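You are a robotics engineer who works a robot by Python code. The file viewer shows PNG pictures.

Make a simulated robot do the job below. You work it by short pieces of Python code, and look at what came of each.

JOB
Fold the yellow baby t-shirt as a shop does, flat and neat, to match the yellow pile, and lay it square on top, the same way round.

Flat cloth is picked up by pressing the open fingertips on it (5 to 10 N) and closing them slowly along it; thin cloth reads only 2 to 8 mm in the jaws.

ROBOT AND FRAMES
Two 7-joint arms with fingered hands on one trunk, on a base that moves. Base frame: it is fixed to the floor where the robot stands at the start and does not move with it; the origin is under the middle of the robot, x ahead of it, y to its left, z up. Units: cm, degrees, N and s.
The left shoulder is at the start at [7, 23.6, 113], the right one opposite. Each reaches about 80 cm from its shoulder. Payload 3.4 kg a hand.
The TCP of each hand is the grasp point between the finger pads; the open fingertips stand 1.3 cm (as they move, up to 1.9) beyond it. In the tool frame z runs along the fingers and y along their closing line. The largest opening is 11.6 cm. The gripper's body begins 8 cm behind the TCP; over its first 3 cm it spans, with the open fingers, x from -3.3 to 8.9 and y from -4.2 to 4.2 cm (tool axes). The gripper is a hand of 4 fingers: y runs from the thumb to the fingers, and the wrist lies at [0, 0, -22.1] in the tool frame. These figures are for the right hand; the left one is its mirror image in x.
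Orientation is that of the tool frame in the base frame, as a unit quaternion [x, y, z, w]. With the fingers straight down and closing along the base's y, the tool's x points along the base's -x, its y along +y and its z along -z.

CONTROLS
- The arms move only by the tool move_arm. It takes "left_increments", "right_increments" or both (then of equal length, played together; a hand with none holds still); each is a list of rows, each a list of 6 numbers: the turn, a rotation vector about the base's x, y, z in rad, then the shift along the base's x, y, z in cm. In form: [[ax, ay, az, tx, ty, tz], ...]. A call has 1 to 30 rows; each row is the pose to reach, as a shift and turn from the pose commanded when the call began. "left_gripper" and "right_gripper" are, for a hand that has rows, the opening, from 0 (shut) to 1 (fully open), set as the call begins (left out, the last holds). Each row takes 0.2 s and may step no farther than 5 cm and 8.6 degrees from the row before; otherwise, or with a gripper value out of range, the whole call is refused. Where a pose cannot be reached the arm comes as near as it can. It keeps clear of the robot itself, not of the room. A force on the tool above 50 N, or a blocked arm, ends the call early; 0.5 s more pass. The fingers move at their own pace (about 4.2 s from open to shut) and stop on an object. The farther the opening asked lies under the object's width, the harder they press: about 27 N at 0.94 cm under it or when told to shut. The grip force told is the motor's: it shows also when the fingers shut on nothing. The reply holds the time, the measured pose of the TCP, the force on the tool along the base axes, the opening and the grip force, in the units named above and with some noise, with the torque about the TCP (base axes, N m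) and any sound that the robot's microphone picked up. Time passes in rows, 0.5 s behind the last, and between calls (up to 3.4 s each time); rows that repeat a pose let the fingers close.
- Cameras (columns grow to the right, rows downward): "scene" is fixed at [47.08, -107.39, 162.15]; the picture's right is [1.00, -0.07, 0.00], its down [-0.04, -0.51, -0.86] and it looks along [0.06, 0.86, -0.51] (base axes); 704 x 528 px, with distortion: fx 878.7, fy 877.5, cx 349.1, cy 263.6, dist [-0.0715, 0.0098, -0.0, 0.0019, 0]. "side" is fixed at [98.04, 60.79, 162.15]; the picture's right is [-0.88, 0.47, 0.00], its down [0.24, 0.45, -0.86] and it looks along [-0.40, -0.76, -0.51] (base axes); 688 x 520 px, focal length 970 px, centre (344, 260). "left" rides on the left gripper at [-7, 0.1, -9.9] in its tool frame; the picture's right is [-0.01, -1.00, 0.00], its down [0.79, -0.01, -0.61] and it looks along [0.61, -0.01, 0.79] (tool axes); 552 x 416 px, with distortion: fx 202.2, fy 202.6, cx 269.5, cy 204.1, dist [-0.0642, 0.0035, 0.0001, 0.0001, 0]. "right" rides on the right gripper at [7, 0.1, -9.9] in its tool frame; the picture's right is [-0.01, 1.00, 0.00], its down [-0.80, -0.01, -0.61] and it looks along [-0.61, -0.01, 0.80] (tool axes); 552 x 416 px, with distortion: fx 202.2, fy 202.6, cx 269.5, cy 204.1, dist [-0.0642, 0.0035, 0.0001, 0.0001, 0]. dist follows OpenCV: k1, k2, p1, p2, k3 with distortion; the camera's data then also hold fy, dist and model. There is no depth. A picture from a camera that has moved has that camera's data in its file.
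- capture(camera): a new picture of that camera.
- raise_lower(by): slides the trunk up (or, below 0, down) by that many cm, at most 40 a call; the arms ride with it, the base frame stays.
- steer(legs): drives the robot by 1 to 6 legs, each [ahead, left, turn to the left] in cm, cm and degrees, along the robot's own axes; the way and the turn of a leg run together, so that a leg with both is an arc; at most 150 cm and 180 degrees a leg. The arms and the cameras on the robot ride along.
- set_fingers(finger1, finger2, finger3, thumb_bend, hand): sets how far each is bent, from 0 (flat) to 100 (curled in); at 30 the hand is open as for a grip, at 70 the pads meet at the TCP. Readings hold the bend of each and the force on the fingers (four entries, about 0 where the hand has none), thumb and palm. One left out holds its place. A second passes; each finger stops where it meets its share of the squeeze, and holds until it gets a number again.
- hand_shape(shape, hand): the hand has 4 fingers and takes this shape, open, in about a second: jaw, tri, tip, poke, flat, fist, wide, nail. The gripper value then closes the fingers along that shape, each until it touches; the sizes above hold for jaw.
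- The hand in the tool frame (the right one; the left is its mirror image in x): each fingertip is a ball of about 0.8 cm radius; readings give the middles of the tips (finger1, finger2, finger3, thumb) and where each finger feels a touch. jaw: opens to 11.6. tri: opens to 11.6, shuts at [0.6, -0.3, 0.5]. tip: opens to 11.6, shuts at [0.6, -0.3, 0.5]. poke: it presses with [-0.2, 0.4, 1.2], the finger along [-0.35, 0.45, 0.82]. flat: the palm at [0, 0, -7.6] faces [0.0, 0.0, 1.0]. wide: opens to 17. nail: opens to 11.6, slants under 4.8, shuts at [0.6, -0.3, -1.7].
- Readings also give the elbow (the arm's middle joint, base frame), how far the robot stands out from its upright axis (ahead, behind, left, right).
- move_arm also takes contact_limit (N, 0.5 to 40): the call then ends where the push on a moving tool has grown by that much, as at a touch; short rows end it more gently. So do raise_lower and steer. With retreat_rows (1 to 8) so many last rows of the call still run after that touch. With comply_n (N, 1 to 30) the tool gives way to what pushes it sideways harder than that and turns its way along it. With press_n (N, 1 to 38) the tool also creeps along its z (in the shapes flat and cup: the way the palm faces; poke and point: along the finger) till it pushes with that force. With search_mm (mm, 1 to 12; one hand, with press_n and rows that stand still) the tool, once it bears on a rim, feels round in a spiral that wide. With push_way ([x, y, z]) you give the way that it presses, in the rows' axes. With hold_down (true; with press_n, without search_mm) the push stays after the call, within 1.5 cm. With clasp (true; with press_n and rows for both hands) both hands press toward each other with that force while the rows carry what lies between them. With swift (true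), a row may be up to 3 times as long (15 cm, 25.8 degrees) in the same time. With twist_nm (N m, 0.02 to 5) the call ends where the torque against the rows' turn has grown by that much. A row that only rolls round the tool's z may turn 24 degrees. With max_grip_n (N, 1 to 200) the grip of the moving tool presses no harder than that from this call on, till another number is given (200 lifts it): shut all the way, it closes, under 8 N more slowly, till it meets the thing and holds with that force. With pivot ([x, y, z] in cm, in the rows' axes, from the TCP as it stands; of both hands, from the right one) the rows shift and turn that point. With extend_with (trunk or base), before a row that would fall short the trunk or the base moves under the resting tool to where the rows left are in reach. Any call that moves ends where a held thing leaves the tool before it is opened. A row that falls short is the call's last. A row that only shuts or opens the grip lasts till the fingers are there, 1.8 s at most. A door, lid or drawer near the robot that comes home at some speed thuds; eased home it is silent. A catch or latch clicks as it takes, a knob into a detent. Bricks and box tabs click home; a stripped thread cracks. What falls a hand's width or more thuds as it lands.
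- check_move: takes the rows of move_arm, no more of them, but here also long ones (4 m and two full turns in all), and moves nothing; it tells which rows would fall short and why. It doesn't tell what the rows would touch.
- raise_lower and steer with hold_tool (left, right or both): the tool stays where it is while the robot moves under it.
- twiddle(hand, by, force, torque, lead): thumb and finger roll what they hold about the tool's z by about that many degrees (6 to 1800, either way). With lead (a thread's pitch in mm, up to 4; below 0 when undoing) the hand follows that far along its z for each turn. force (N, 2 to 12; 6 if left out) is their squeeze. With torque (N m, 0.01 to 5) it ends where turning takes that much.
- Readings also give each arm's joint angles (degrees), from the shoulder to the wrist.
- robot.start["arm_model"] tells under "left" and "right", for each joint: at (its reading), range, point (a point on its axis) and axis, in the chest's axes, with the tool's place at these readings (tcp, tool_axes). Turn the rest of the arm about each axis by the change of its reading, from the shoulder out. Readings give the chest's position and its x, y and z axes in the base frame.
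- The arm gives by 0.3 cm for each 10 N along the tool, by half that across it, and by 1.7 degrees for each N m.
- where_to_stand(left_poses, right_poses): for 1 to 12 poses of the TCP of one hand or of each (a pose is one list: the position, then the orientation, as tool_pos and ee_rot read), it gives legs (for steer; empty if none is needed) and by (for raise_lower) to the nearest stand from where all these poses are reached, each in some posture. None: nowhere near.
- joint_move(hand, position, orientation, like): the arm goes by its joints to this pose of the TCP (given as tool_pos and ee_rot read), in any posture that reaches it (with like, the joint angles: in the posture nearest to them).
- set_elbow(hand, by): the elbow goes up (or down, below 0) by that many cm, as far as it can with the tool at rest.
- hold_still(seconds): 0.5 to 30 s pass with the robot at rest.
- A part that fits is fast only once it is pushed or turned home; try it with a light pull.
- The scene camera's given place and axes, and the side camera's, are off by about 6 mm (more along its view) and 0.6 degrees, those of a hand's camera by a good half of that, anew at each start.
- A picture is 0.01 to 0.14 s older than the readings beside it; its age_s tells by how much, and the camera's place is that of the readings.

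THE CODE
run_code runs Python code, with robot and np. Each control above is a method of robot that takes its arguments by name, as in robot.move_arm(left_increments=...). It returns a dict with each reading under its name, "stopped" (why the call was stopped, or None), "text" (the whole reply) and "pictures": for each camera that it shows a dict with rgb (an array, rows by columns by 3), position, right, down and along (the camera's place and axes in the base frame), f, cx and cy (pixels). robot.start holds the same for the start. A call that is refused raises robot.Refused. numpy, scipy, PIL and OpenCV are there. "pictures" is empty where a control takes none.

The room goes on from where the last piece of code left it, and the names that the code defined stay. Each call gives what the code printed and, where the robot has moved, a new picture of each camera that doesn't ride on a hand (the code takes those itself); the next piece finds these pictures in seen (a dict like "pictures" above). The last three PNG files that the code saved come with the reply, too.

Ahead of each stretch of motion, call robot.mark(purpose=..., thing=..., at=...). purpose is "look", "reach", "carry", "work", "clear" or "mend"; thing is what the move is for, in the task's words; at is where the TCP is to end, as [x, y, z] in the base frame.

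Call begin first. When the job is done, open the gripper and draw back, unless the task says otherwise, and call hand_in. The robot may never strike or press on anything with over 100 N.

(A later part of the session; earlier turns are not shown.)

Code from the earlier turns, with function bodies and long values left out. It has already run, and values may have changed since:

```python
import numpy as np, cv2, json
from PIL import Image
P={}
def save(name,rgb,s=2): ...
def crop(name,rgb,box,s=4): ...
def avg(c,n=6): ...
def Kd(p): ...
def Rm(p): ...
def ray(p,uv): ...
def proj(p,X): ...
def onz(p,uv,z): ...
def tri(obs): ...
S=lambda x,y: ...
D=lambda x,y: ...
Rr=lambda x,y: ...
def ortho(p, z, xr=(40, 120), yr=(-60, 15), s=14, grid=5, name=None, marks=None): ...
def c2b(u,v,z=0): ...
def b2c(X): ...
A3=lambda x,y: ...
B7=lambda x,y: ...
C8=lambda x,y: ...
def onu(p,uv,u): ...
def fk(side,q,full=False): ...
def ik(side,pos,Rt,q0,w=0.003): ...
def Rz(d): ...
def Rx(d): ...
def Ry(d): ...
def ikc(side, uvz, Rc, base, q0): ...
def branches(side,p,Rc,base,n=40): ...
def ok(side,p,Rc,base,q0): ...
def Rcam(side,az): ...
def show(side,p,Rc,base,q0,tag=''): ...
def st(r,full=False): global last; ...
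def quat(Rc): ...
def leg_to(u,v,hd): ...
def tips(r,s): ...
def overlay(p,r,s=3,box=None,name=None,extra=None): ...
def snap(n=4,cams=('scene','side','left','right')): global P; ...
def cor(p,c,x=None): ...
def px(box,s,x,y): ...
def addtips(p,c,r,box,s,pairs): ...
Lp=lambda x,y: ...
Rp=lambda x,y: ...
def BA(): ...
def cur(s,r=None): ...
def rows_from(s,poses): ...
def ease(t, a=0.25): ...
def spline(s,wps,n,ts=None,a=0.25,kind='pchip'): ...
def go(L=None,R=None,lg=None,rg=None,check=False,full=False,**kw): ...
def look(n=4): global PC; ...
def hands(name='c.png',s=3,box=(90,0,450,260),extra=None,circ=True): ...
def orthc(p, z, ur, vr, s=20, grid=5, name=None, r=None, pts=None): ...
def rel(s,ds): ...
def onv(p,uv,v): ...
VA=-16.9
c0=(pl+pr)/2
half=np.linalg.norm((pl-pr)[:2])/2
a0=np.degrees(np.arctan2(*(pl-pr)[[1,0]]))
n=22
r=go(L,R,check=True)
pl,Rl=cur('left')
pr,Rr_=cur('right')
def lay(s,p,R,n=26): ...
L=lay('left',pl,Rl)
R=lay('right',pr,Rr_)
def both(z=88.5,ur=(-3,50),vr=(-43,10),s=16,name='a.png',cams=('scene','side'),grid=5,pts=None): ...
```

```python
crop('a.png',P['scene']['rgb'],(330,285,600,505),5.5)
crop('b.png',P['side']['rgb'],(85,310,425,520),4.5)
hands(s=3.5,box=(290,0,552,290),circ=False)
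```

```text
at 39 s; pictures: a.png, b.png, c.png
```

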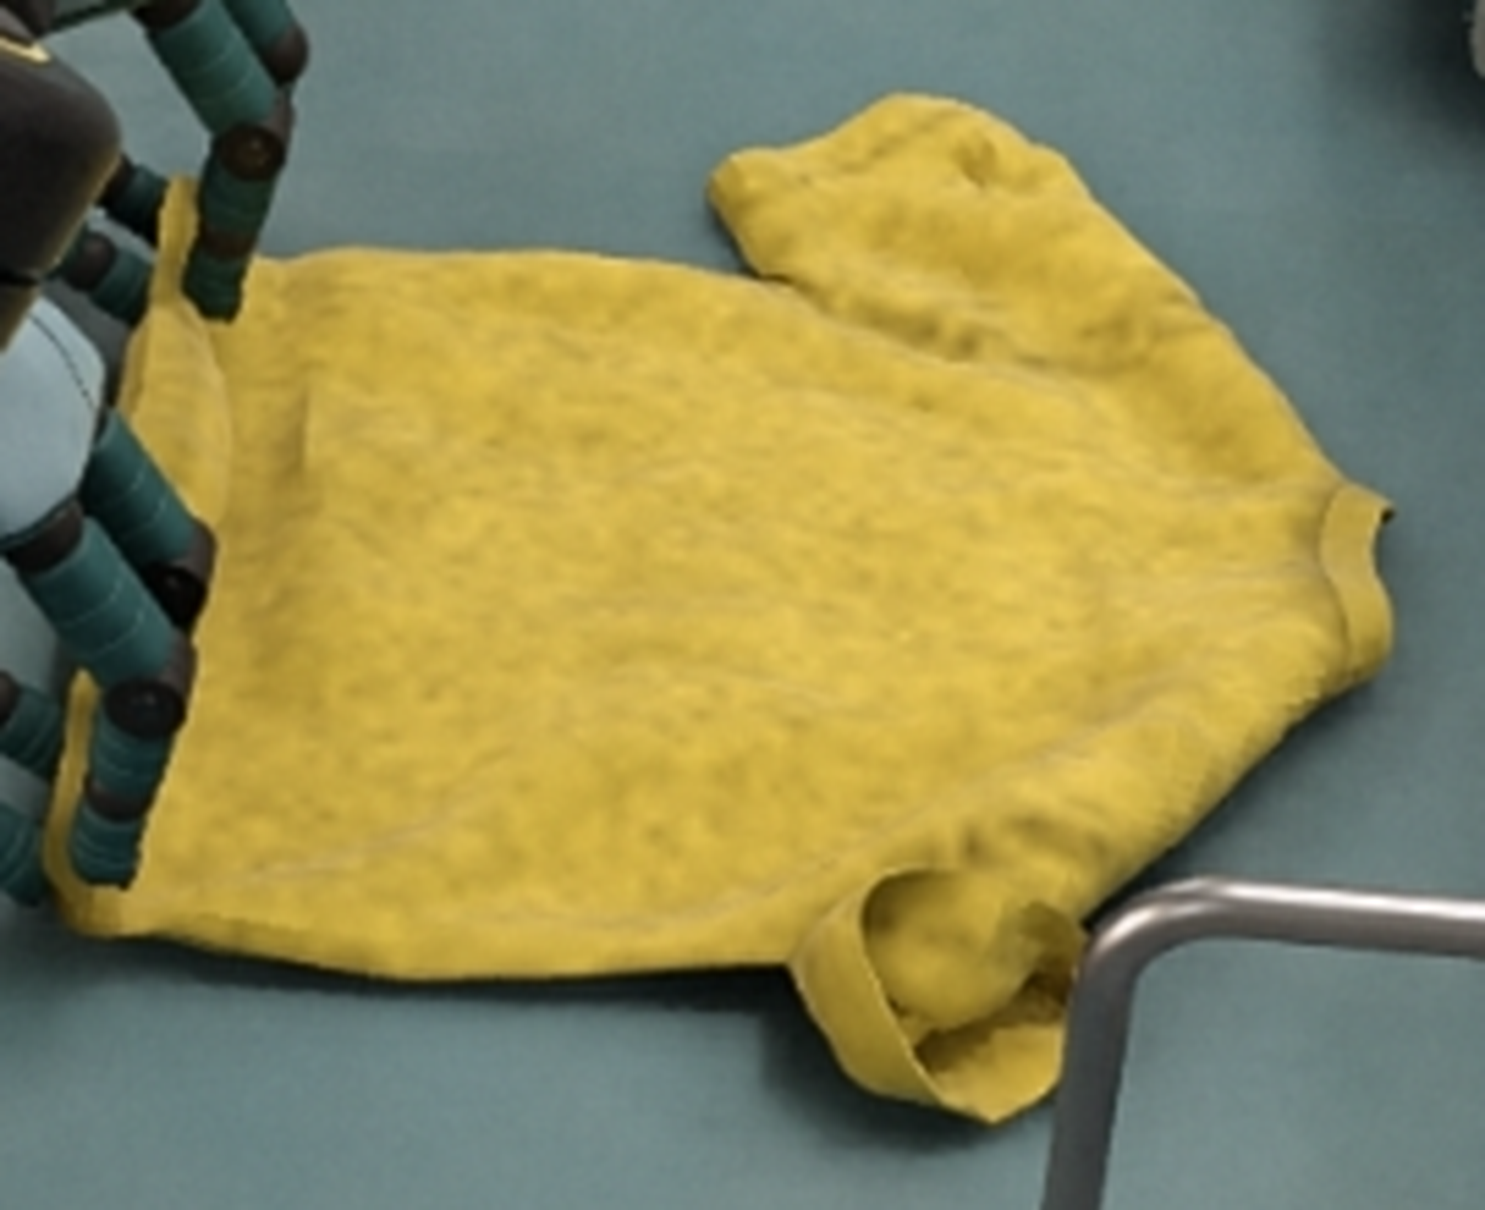

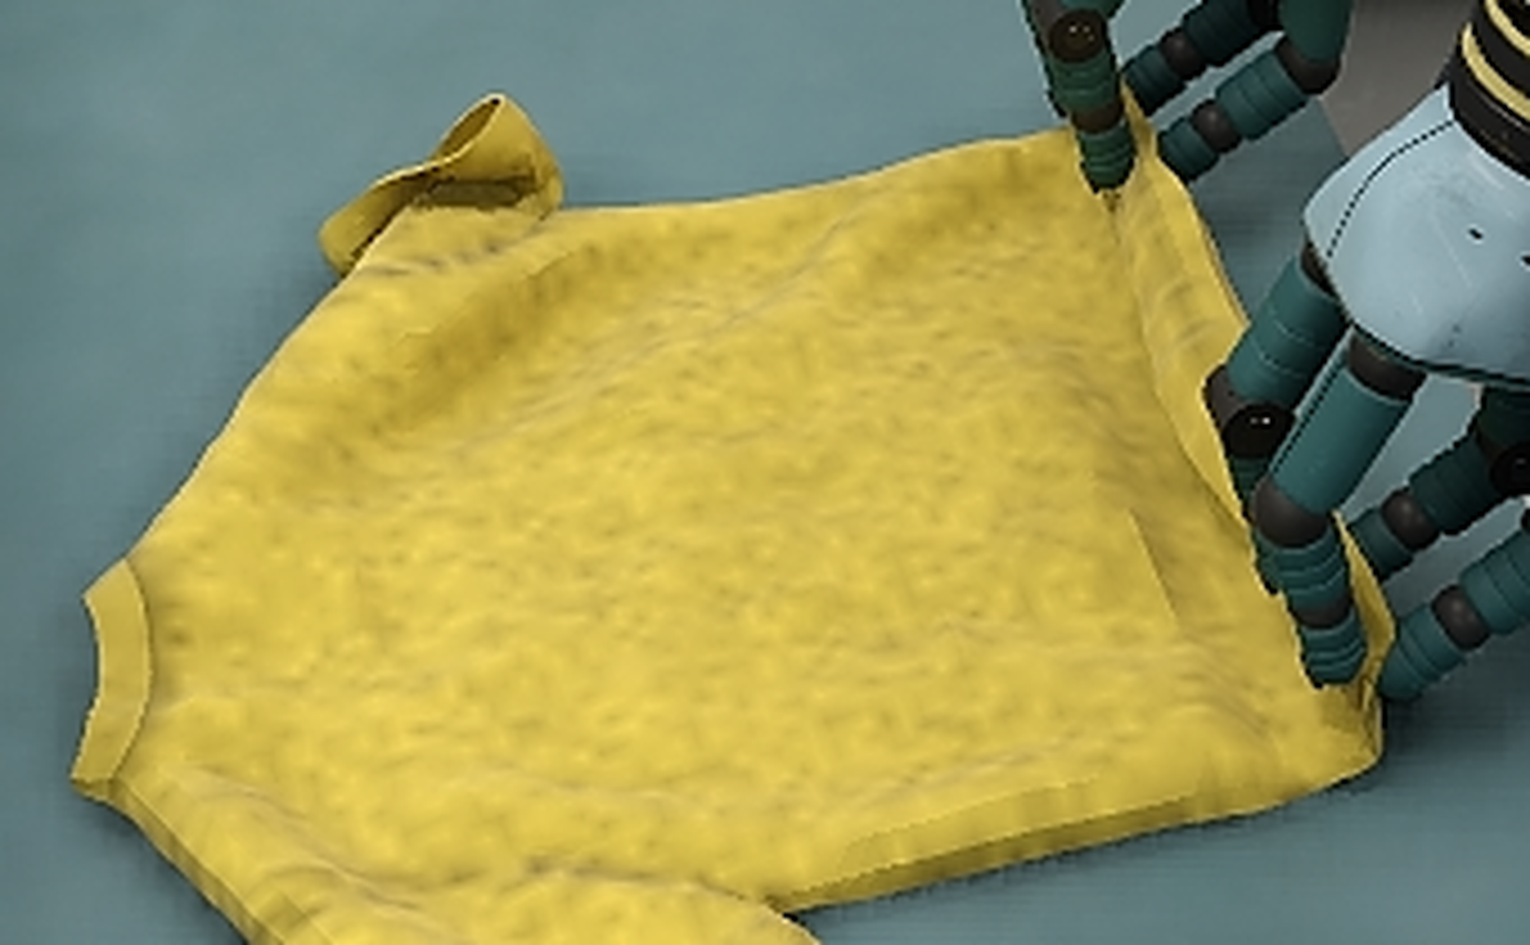

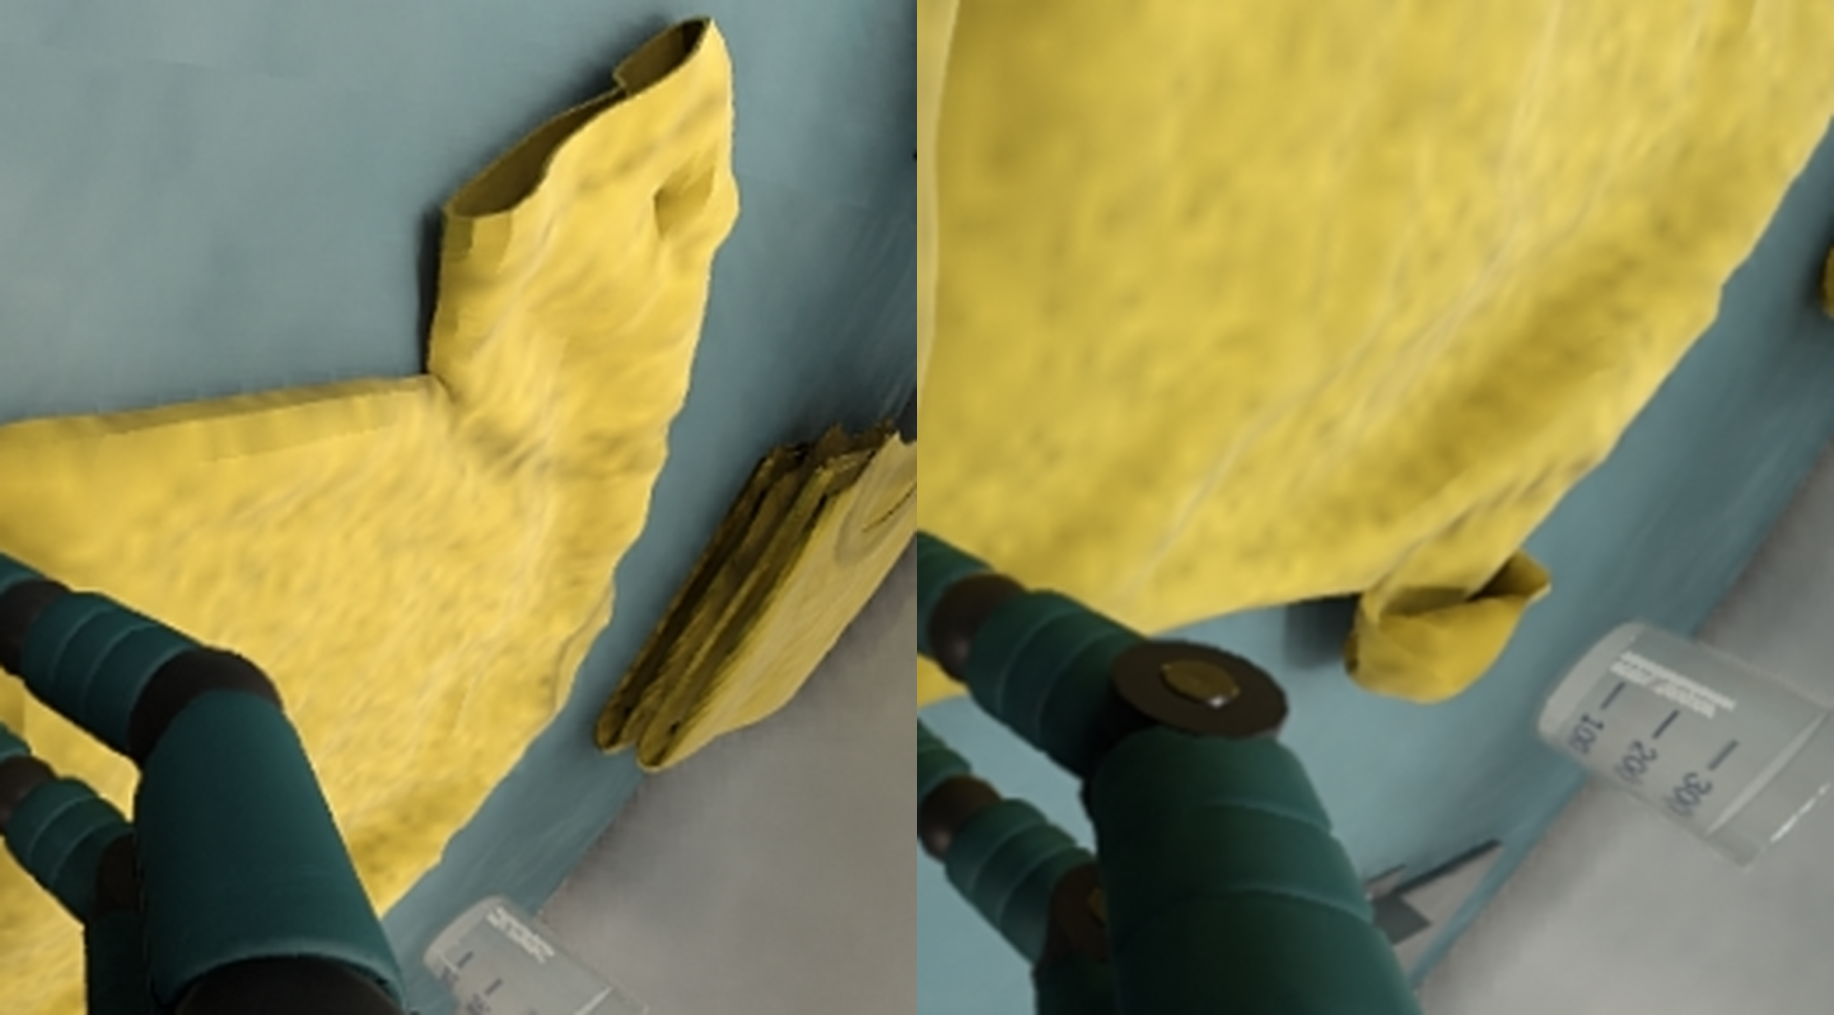

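```python
Sa=lambda x,y:(PC['scene'],px((330,285),5.5,x,y)); Sb=lambda x,y:(PC['side'],px((85,310),4.5,x,y))
Rc_=lambda x,y:(PC['right'],px((290,0),3.5,x-917,y)); Lc_=lambda x,y:(PC['left'],px((290,0),3.5,x,y))
def T3(*o):
    X,r=tri(o); return b2c(X),r
for a in [(500,95),(320,240),(562,190),(430,160)]:
    for b in [(870,885),(1085,940),(990,1120),(790,965),(1040,905),(930,1100),(860,1085)]:
        X,r=T3(Sb(*a),Sa(*b))
        if r[0]<0.35: print(a,b,X,r,'in right cam',(proj(PC['right'],c2b(*X))[0]+.5-[290,0])*3.5+[917,0])
print('collar L',T3(Sa(1393,513),Sb(72,778)),T3(Sa(1350,485),Sb(110,780)))
print('collar R',T3(Sa(1385,660),Sb(85,597)),T3(Sa(1335,690),Sb(128,557)))
print('pit L',T3(Sa(765,280),Sb(770,905),Lc_(428,375)))
print('pit R',T3(Sa(790,965),Sb(555,208),Rc_(1370,590)))
print('cuff L',T3(Sa(725,165),Lc_(445,210)),T3(Sa(900,95),Lc_(712,20)),T3(Sa(975,165),Lc_(670,205)))
crop('a.png',P['scene']['rgb'],(455,420,545,505),12)
crop('b.png',P['side']['rgb'],(140,320,230,385),14)
crop('c.png',P['right']['rgb'],(390,130,500,220),10)
```

```text
(500, 95) (870, 885) [ 24.01 -30.38  92.74] [0.06, 0.06] in right cam [1492.5   673.12]
(500, 95) (860, 1085) [ 23.87 -33.78  90.4 ] [0.19, 0.19] in right cam [1356.61  726.95]
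(320, 240) (1085, 940) [ 29.05 -28.63  90.1 ] [0.25, 0.25] in right cam [1532.7   541.23]
(562, 190) (790, 965) [ 22.6  -29.73  89.69] [0.03, 0.03] in right cam [1363.78  605.54]
(430, 160) (930, 1100) [ 25.73 -32.84  89.19] [0.15, 0.15] in right cam [1375.24  667.9 ]
collar L (array([ 37.02, -11.11,  88.55]), [0.06, 0.06]) (array([ 36.07, -10.48,  88.83]), [0.13, 0.13])
collar R (array([ 36.3 , -17.1 ,  88.89]), [0.09, 0.09]) (array([ 35.12, -18.31,  88.89]), [0.15, 0.15])
pit L (array([21.74, -2.91, 88.13]), [0.11, 0.21, 0.18])
pit R (array([ 22.77, -29.39,  89.45]), [0.14, 0.09, 0.12])
cuff L (array([20.21,  0.91, 88.62]), [0.52, 0.52]) (array([25.11,  4.64, 89.4 ]), [0.07, 0.07]) (array([26.99,  1.33, 89.3 ]), [0.13, 0.13])
at 39 s; pictures: a.png, b.png, c.png
```

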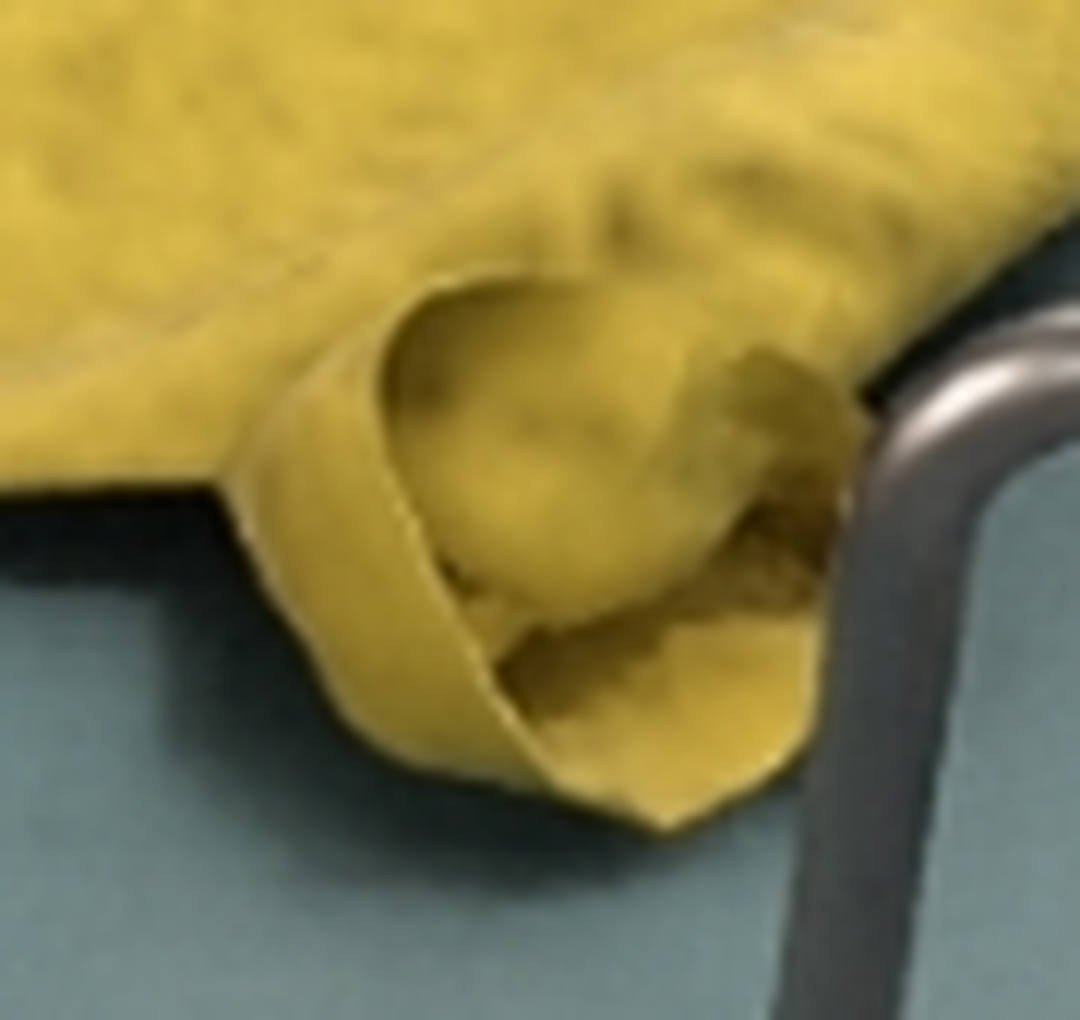

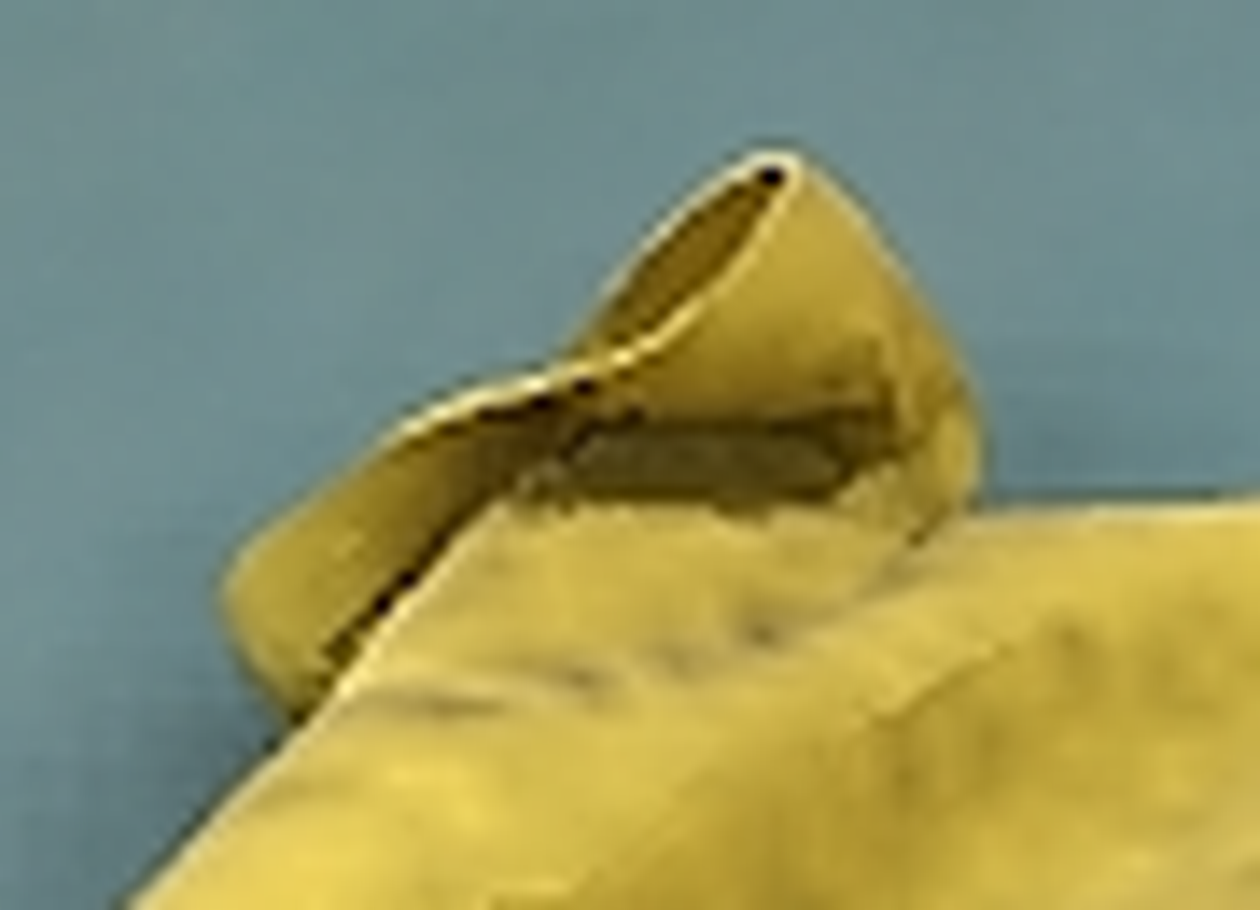

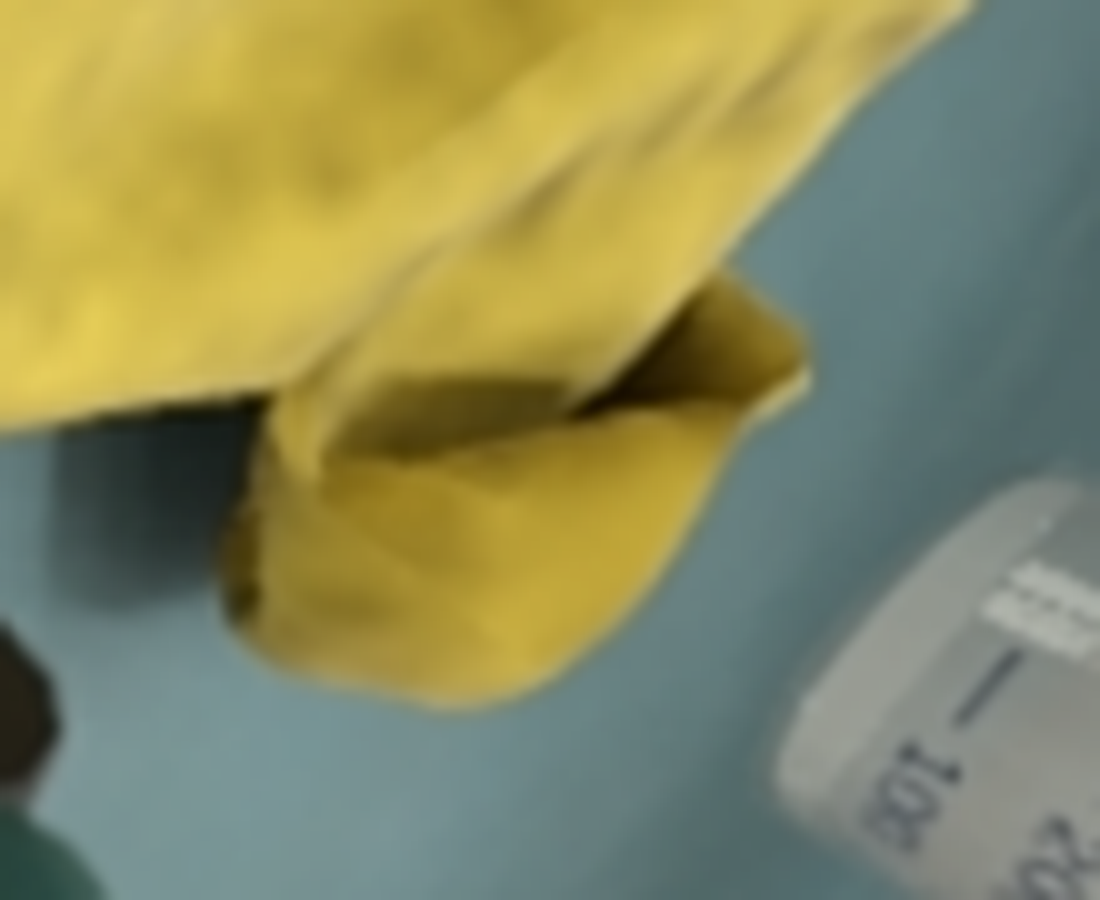

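```python
robot.mark(purpose='clear',thing='hem of the yellow baby t-shirt',at=c2b(4.5,-6.7,98).tolist())
ds=[(0,0,0),(0,0,-.1),(-.1,0,-.2),(-.3,0,-.2),(-.6,0,-.1),(-1.1,0,.2),(-1.8,0,.7),(-2.6,0,1.6),(-3.2,0,3),(-3.4,0,4.8),(-3.2,0,6.5),(-3,0,7.5)]
r=go(rel('left',ds),rel('right',ds),check=True)
if 'every row is in reach' in r['text']:
    go(rel('left',ds),rel('right',ds),lg=0.35,rg=0.35)
    look(); hands(s=1.7,box=(0,0,552,416),circ=False); both()
```

```text
left hand would fall short: row 10, 11, 12 (row 10: joint 4 at its end (1 is at the shoulder); short by 0.9 cm and 0.0 degrees; the last pose is in reach with the trunk moved by 5.0 cm; with extend_with the robot looks for a place from which the rows are in reach)
right hand would fall short: row 10, 11, 12 (row 10: joint 4 at its end (1 is at the shoulder); short by 1.9 cm and 0.0 degrees; the last pose is in reach with the trunk moved by 5.0 cm; with extend_with the robot looks for a place from which the rows are in reach)
left fingertips at the last pose, as now bent (base frame): [[53.7, -5.4, 97.8], [52.9, -9.1, 97.8], [54.4, -9.4, 98.3], [55.1, -5.9, 98.4]]
right fingertips at the last pose, as now bent (base frame): [[50.8, -26.1, 98.4], [50.0, -29.8, 98.4], [48.4, -29.5, 97.8], [49.3, -25.8, 97.9]]
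at 39 s; pictures: scene, side
```

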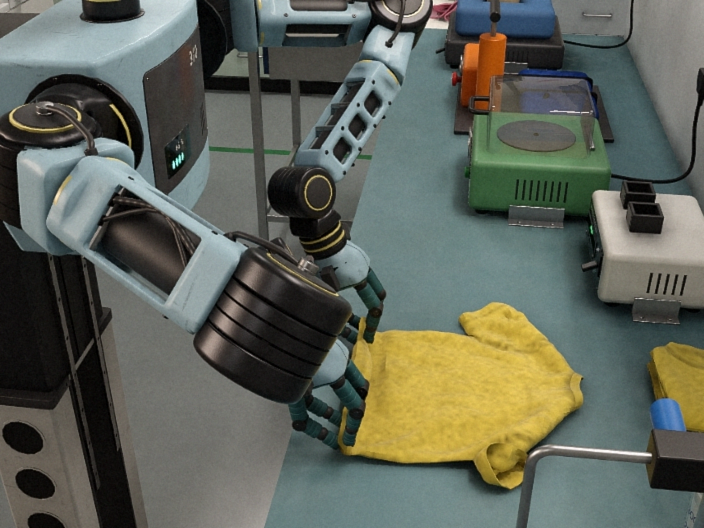

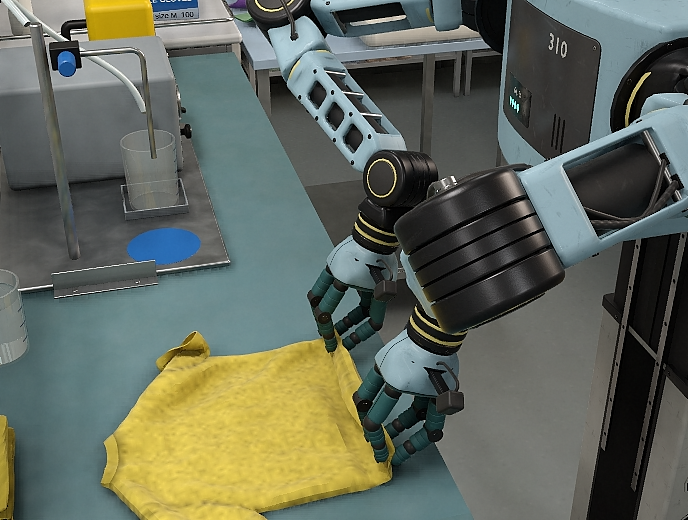

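```python
tl=[0,0,0,0,0,1,3,6,10,14,18,20]
def rel2(s,ds,Ts):
    p,R=cur(s); return [(p+np.array(d,float),T@R) for d,T in zip(ds,Ts)]
Ts=[Ry(t) for t in tl]
L=rel2('left',ds,Ts);R=rel2('right',ds,Ts);print(L[-1][1][:,2])
r=go(L,R,check=True)
if 'every row is in reach' in r['text']:
    go(L,R,lg=0.35,rg=0.35)
    look(); hands(s=1.7,box=(0,0,552,416),circ=False); both()
```

```text
[ 0.03  0.   -1.  ]
every row is in reach
left fingertips at the last pose, as now bent (base frame): [[53.4, -5.3, 98.1], [52.7, -9.1, 98.1], [54.2, -9.4, 98.1], [54.9, -5.9, 98.2]]
right fingertips at the last pose, as now bent (base frame): [[50.6, -26.1, 98.1], [49.8, -29.8, 98.1], [48.1, -29.4, 98.1], [49.1, -25.7, 98.1]]
t 42.4 stopped None
  left uvz [ 4.11 -6.68 98.65] zdir [ 0.04  0.   -1.  ] F [-0.1  -0.02 -0.5 ] w 4.14 grip 0.1 q [ 104.   35. -123.  137. -102.   66.  102.] elb [  6.  21. 134.]
  right uvz [  4.07 -27.59  98.66] zdir [ 0.03  0.   -1.  ] F [ 0.43 -0.11  0.5 ] w 4.16 grip 0.1 q [  93.   43. -114.  139. -107.   74.  -82.] elb [  4. -57. 130.]
  base [-24.49 -16.87] 0.0 chest z 129.78
  >> ["left joints allow a turn about the tool's z of: [270.0, -70.0]", "right joints allow a turn about the tool's z of: [260.0, -90.0]"]
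at 42 s; pictures: scene, side, c.png, a.png
```

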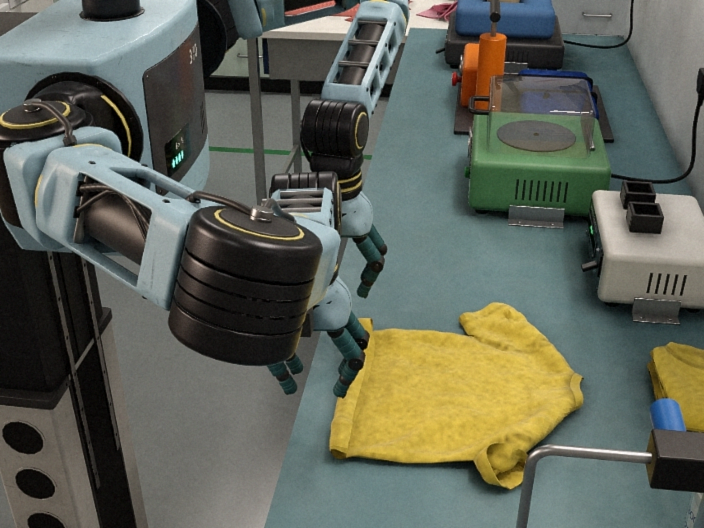

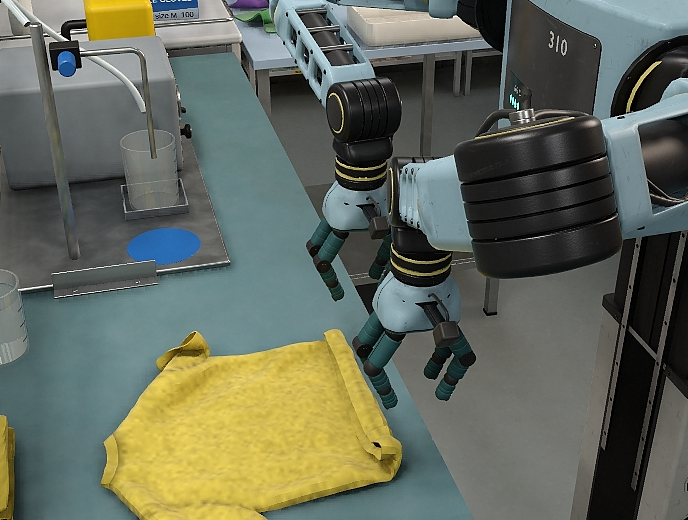

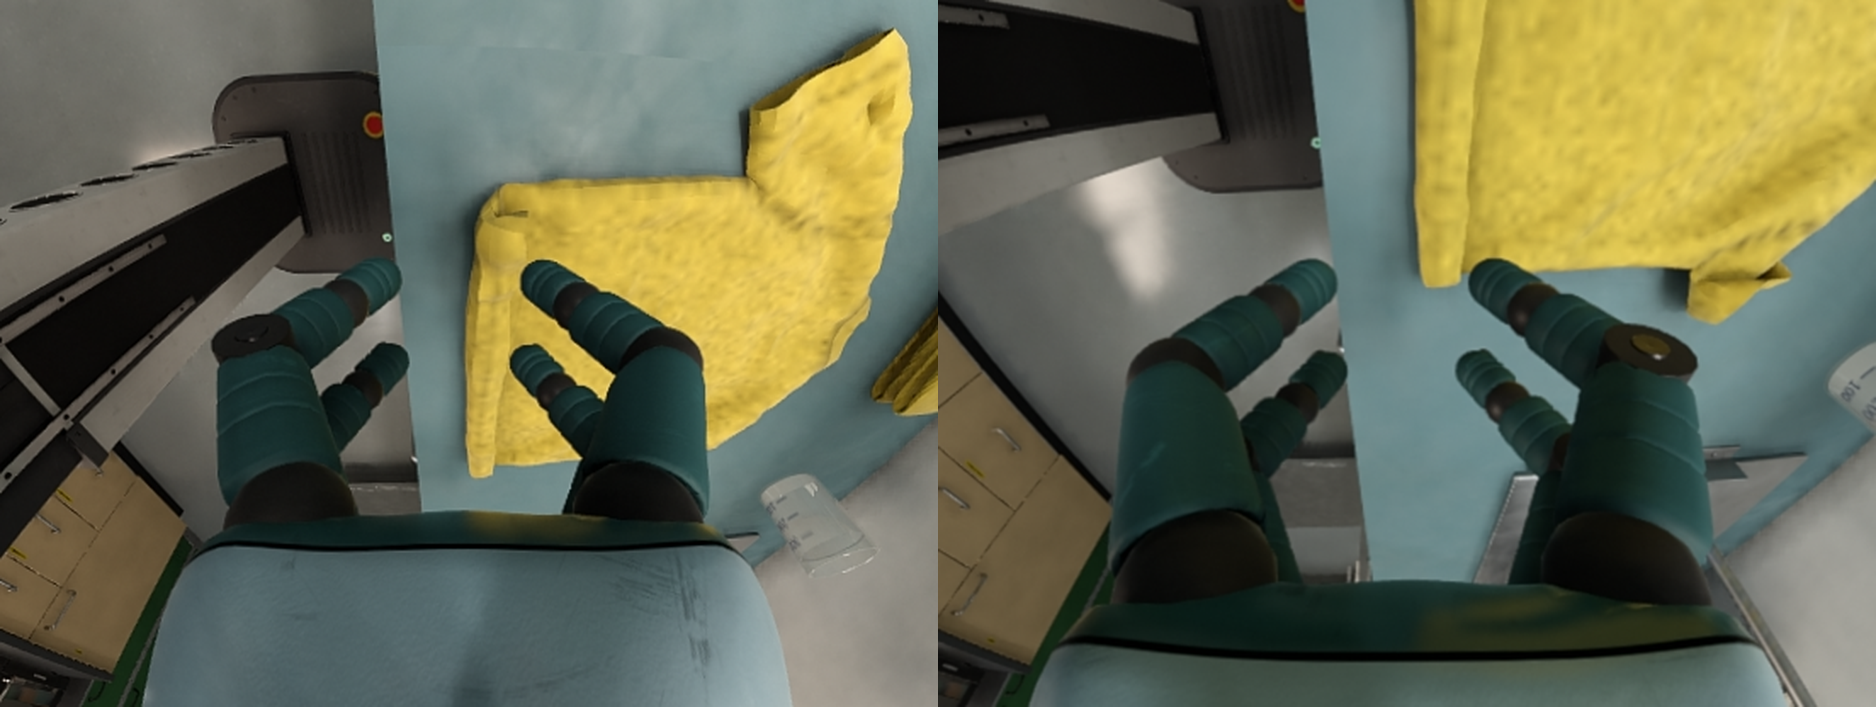

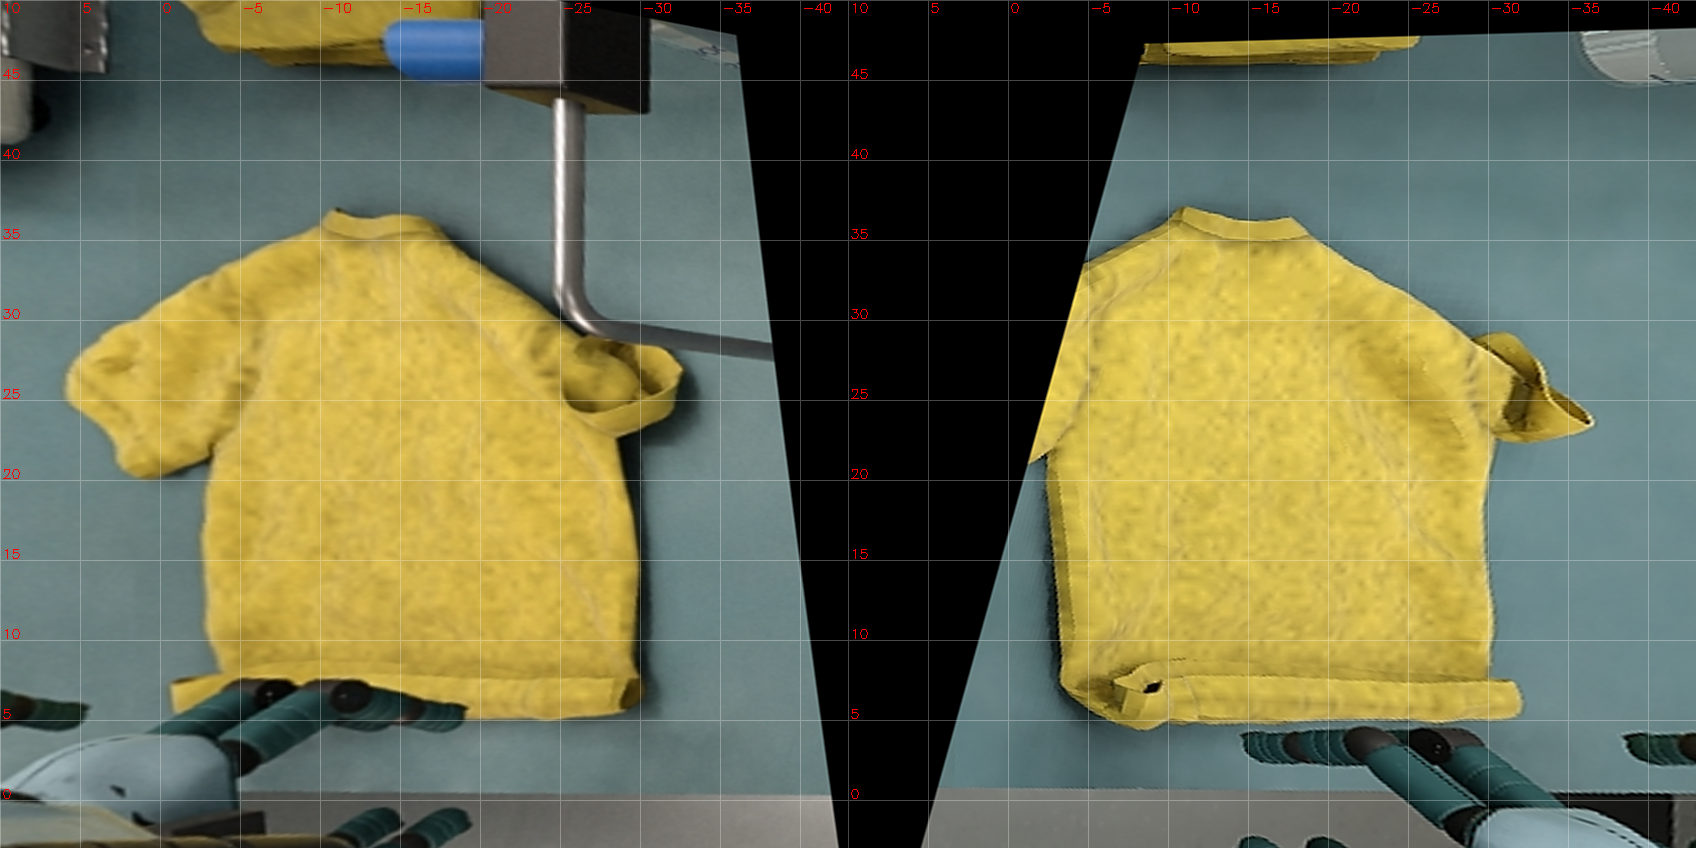

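```python
crop('a.png',P['scene']['rgb'],(310,300,410,475),7)
crop('b.png',P['side']['rgb'],(300,320,420,500),7)
Image.fromarray(np.hstack([np.array(Image.fromarray(P['left']['rgb'].astype(np.uint8)).crop((250,90,360,290)).resize((660,1200),Image.LANCZOS)),np.array(Image.fromarray(P['right']['rgb'].astype(np.uint8)).crop((250,0,360,200)).resize((660,1200),Image.LANCZOS))])).save('c.png')
```

```text
at 42 s; pictures: a.png, b.png, c.png
```

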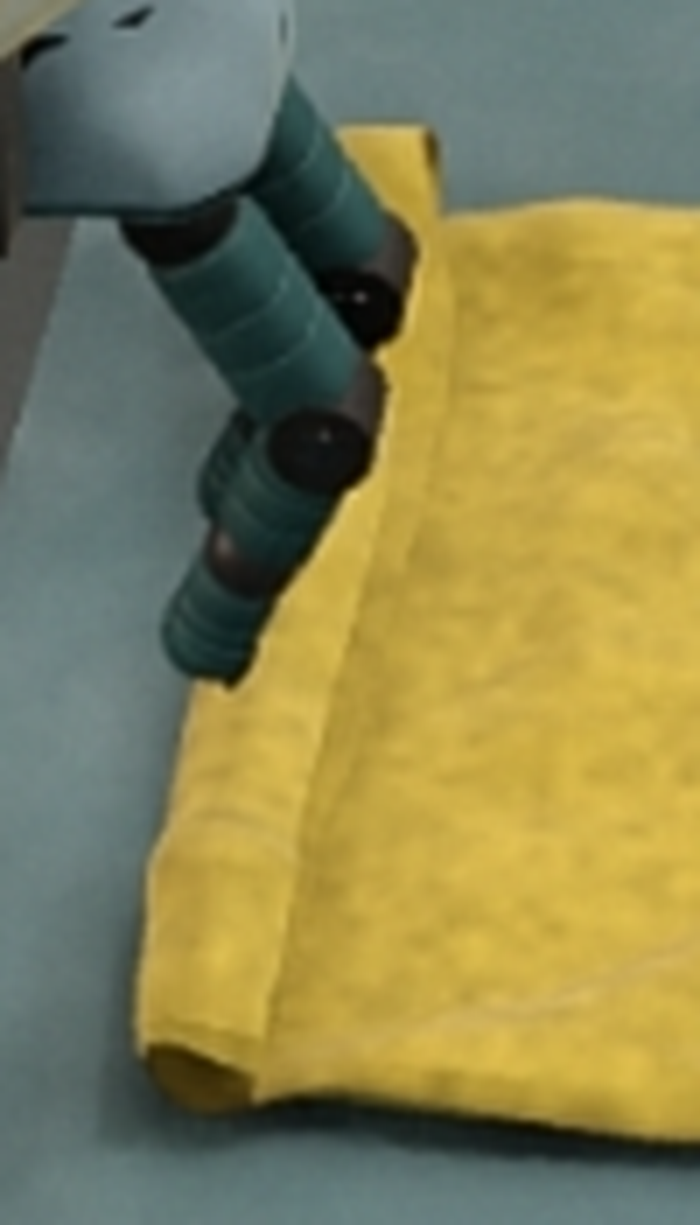

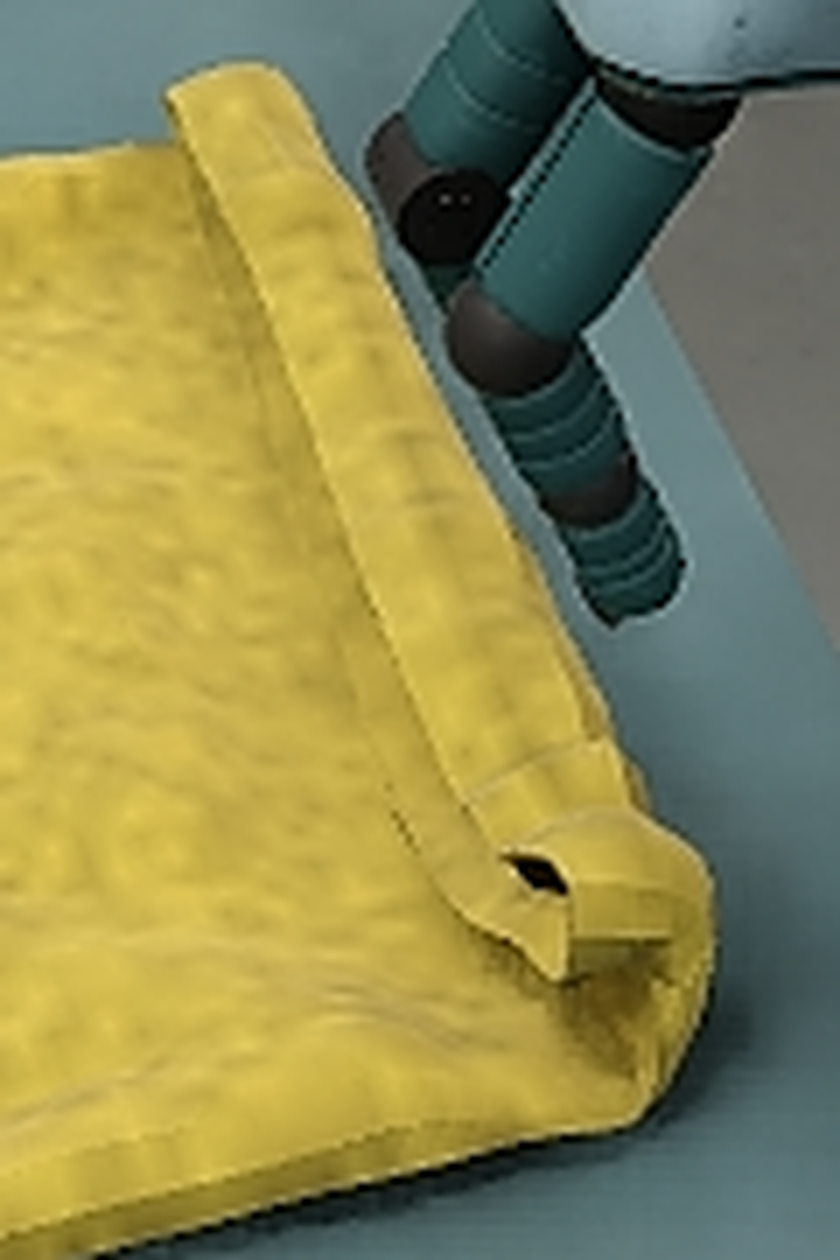

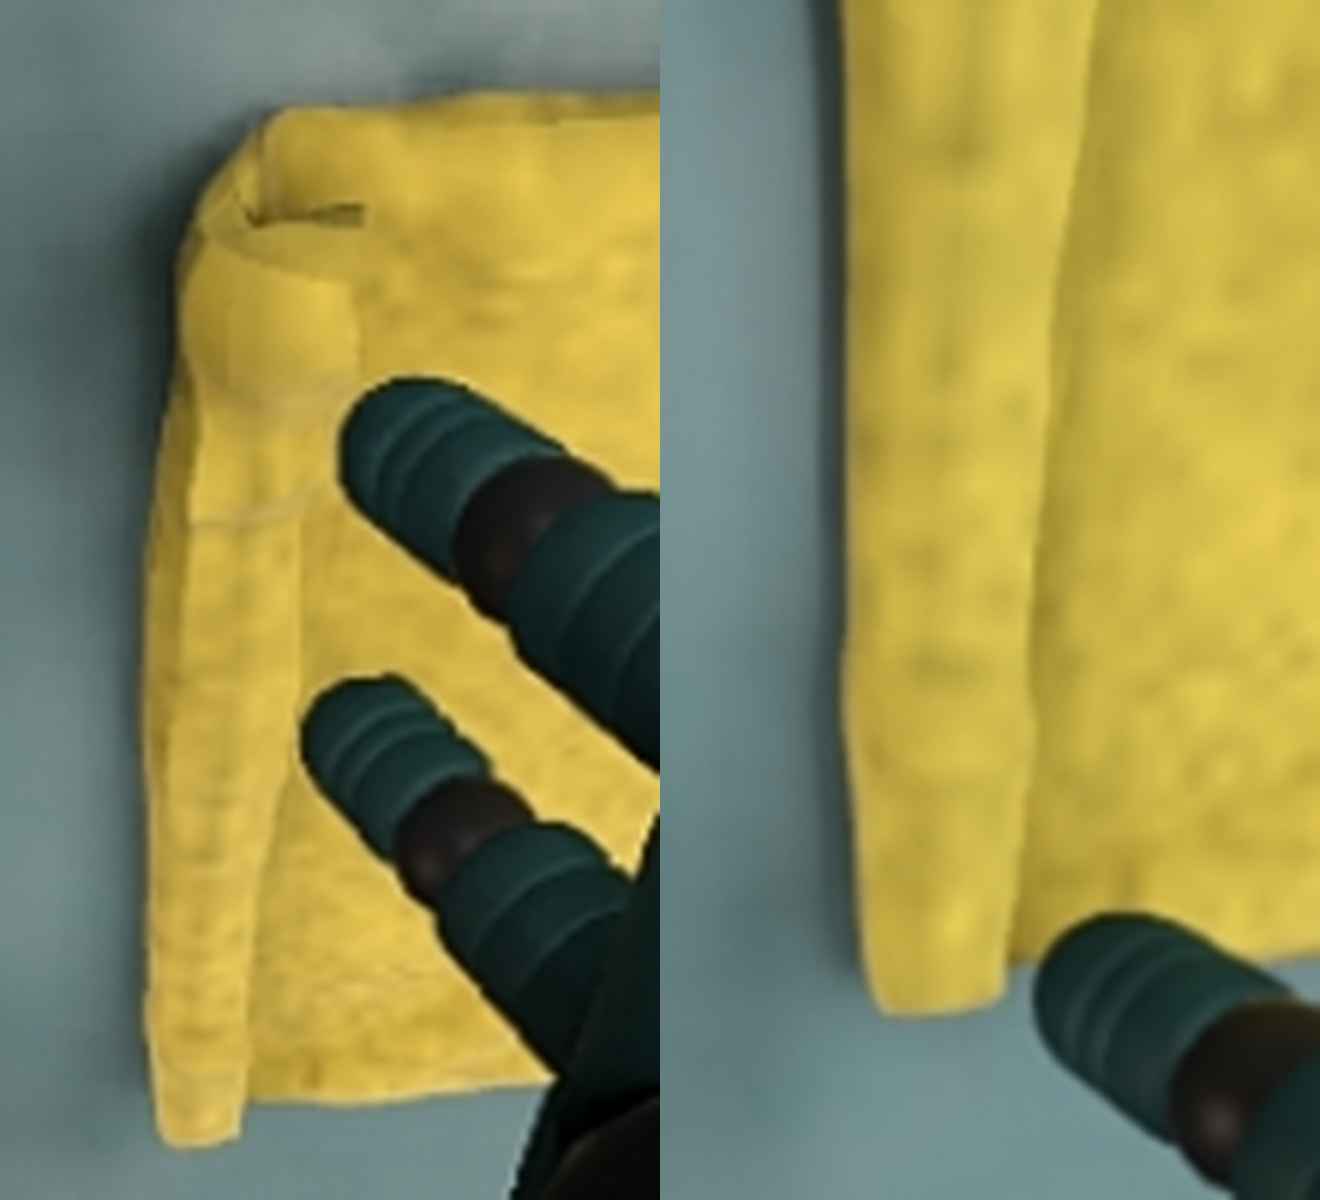

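```python
robot.mark(purpose='mend',thing='stroke the curled hem of the t-shirt flat',at=c2b(0.3,-6.7,89.75).tolist())
RL=Rcam('left',90);RR=Rcam('right',90)
def stroke(s,v,R):
    a=spline(s,[((6.6,v,93.5),R),((6.75,v,89.78),R)],7,ts=[0,.55,1],a=.3)
    us=6.75-6.5*ease(np.arange(1,12)/11,.2)
    return a+[(np.array([u,v,89.75]),R) for u in us]
L=stroke('left',-7.2,RL);R=stroke('right',-26.6,RR)
r=go(L,R,check=True)
if 'every row is in reach' in r['text']:
    go(L,R,lg=0.4,rg=0.4)
    look(); hands(s=1.7,box=(0,0,552,416),circ=False); both()
```

```text
every row is in reach
left fingertips at the last pose, as now bent (base frame): [[47.7, -4.6, 89.3], [46.9, -8.3, 89.4], [52.6, -9.6, 89.4], [53.4, -6.0, 89.3]]
right fingertips at the last pose, as now bent (base frame): [[49.3, -24.7, 89.4], [48.3, -28.4, 89.3], [42.8, -27.2, 89.3], [43.7, -23.5, 89.3]]
t 46.4 stopped None
  left uvz [ 0.26 -7.23 89.77] zdir [ 0.  0. -1.] F [ 1.19  0.16 -0.3 ] w 4.66 grip 0.1 q [  90.   28. -130.  132. -120.   62.  112.] elb [  7.  18. 128.]
  right uvz [  0.26 -26.52  89.74] zdir [ 0.01 -0.   -1.  ] F [ 0.55 -0.18  0.3 ] w 4.66 grip 0.1 q [  80.   35. -122.  133. -124.   69.  -73.] elb [  6. -54. 124.]
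  base [-24.49 -16.87] 0.0 chest z 129.55
  >> ["left joints allow a turn about the tool's z of: [300.0, -110.0]", "right joints allow a turn about the tool's z of: [290.0, -120.0]"]
at 46 s; pictures: scene, side, c.png, a.png
```

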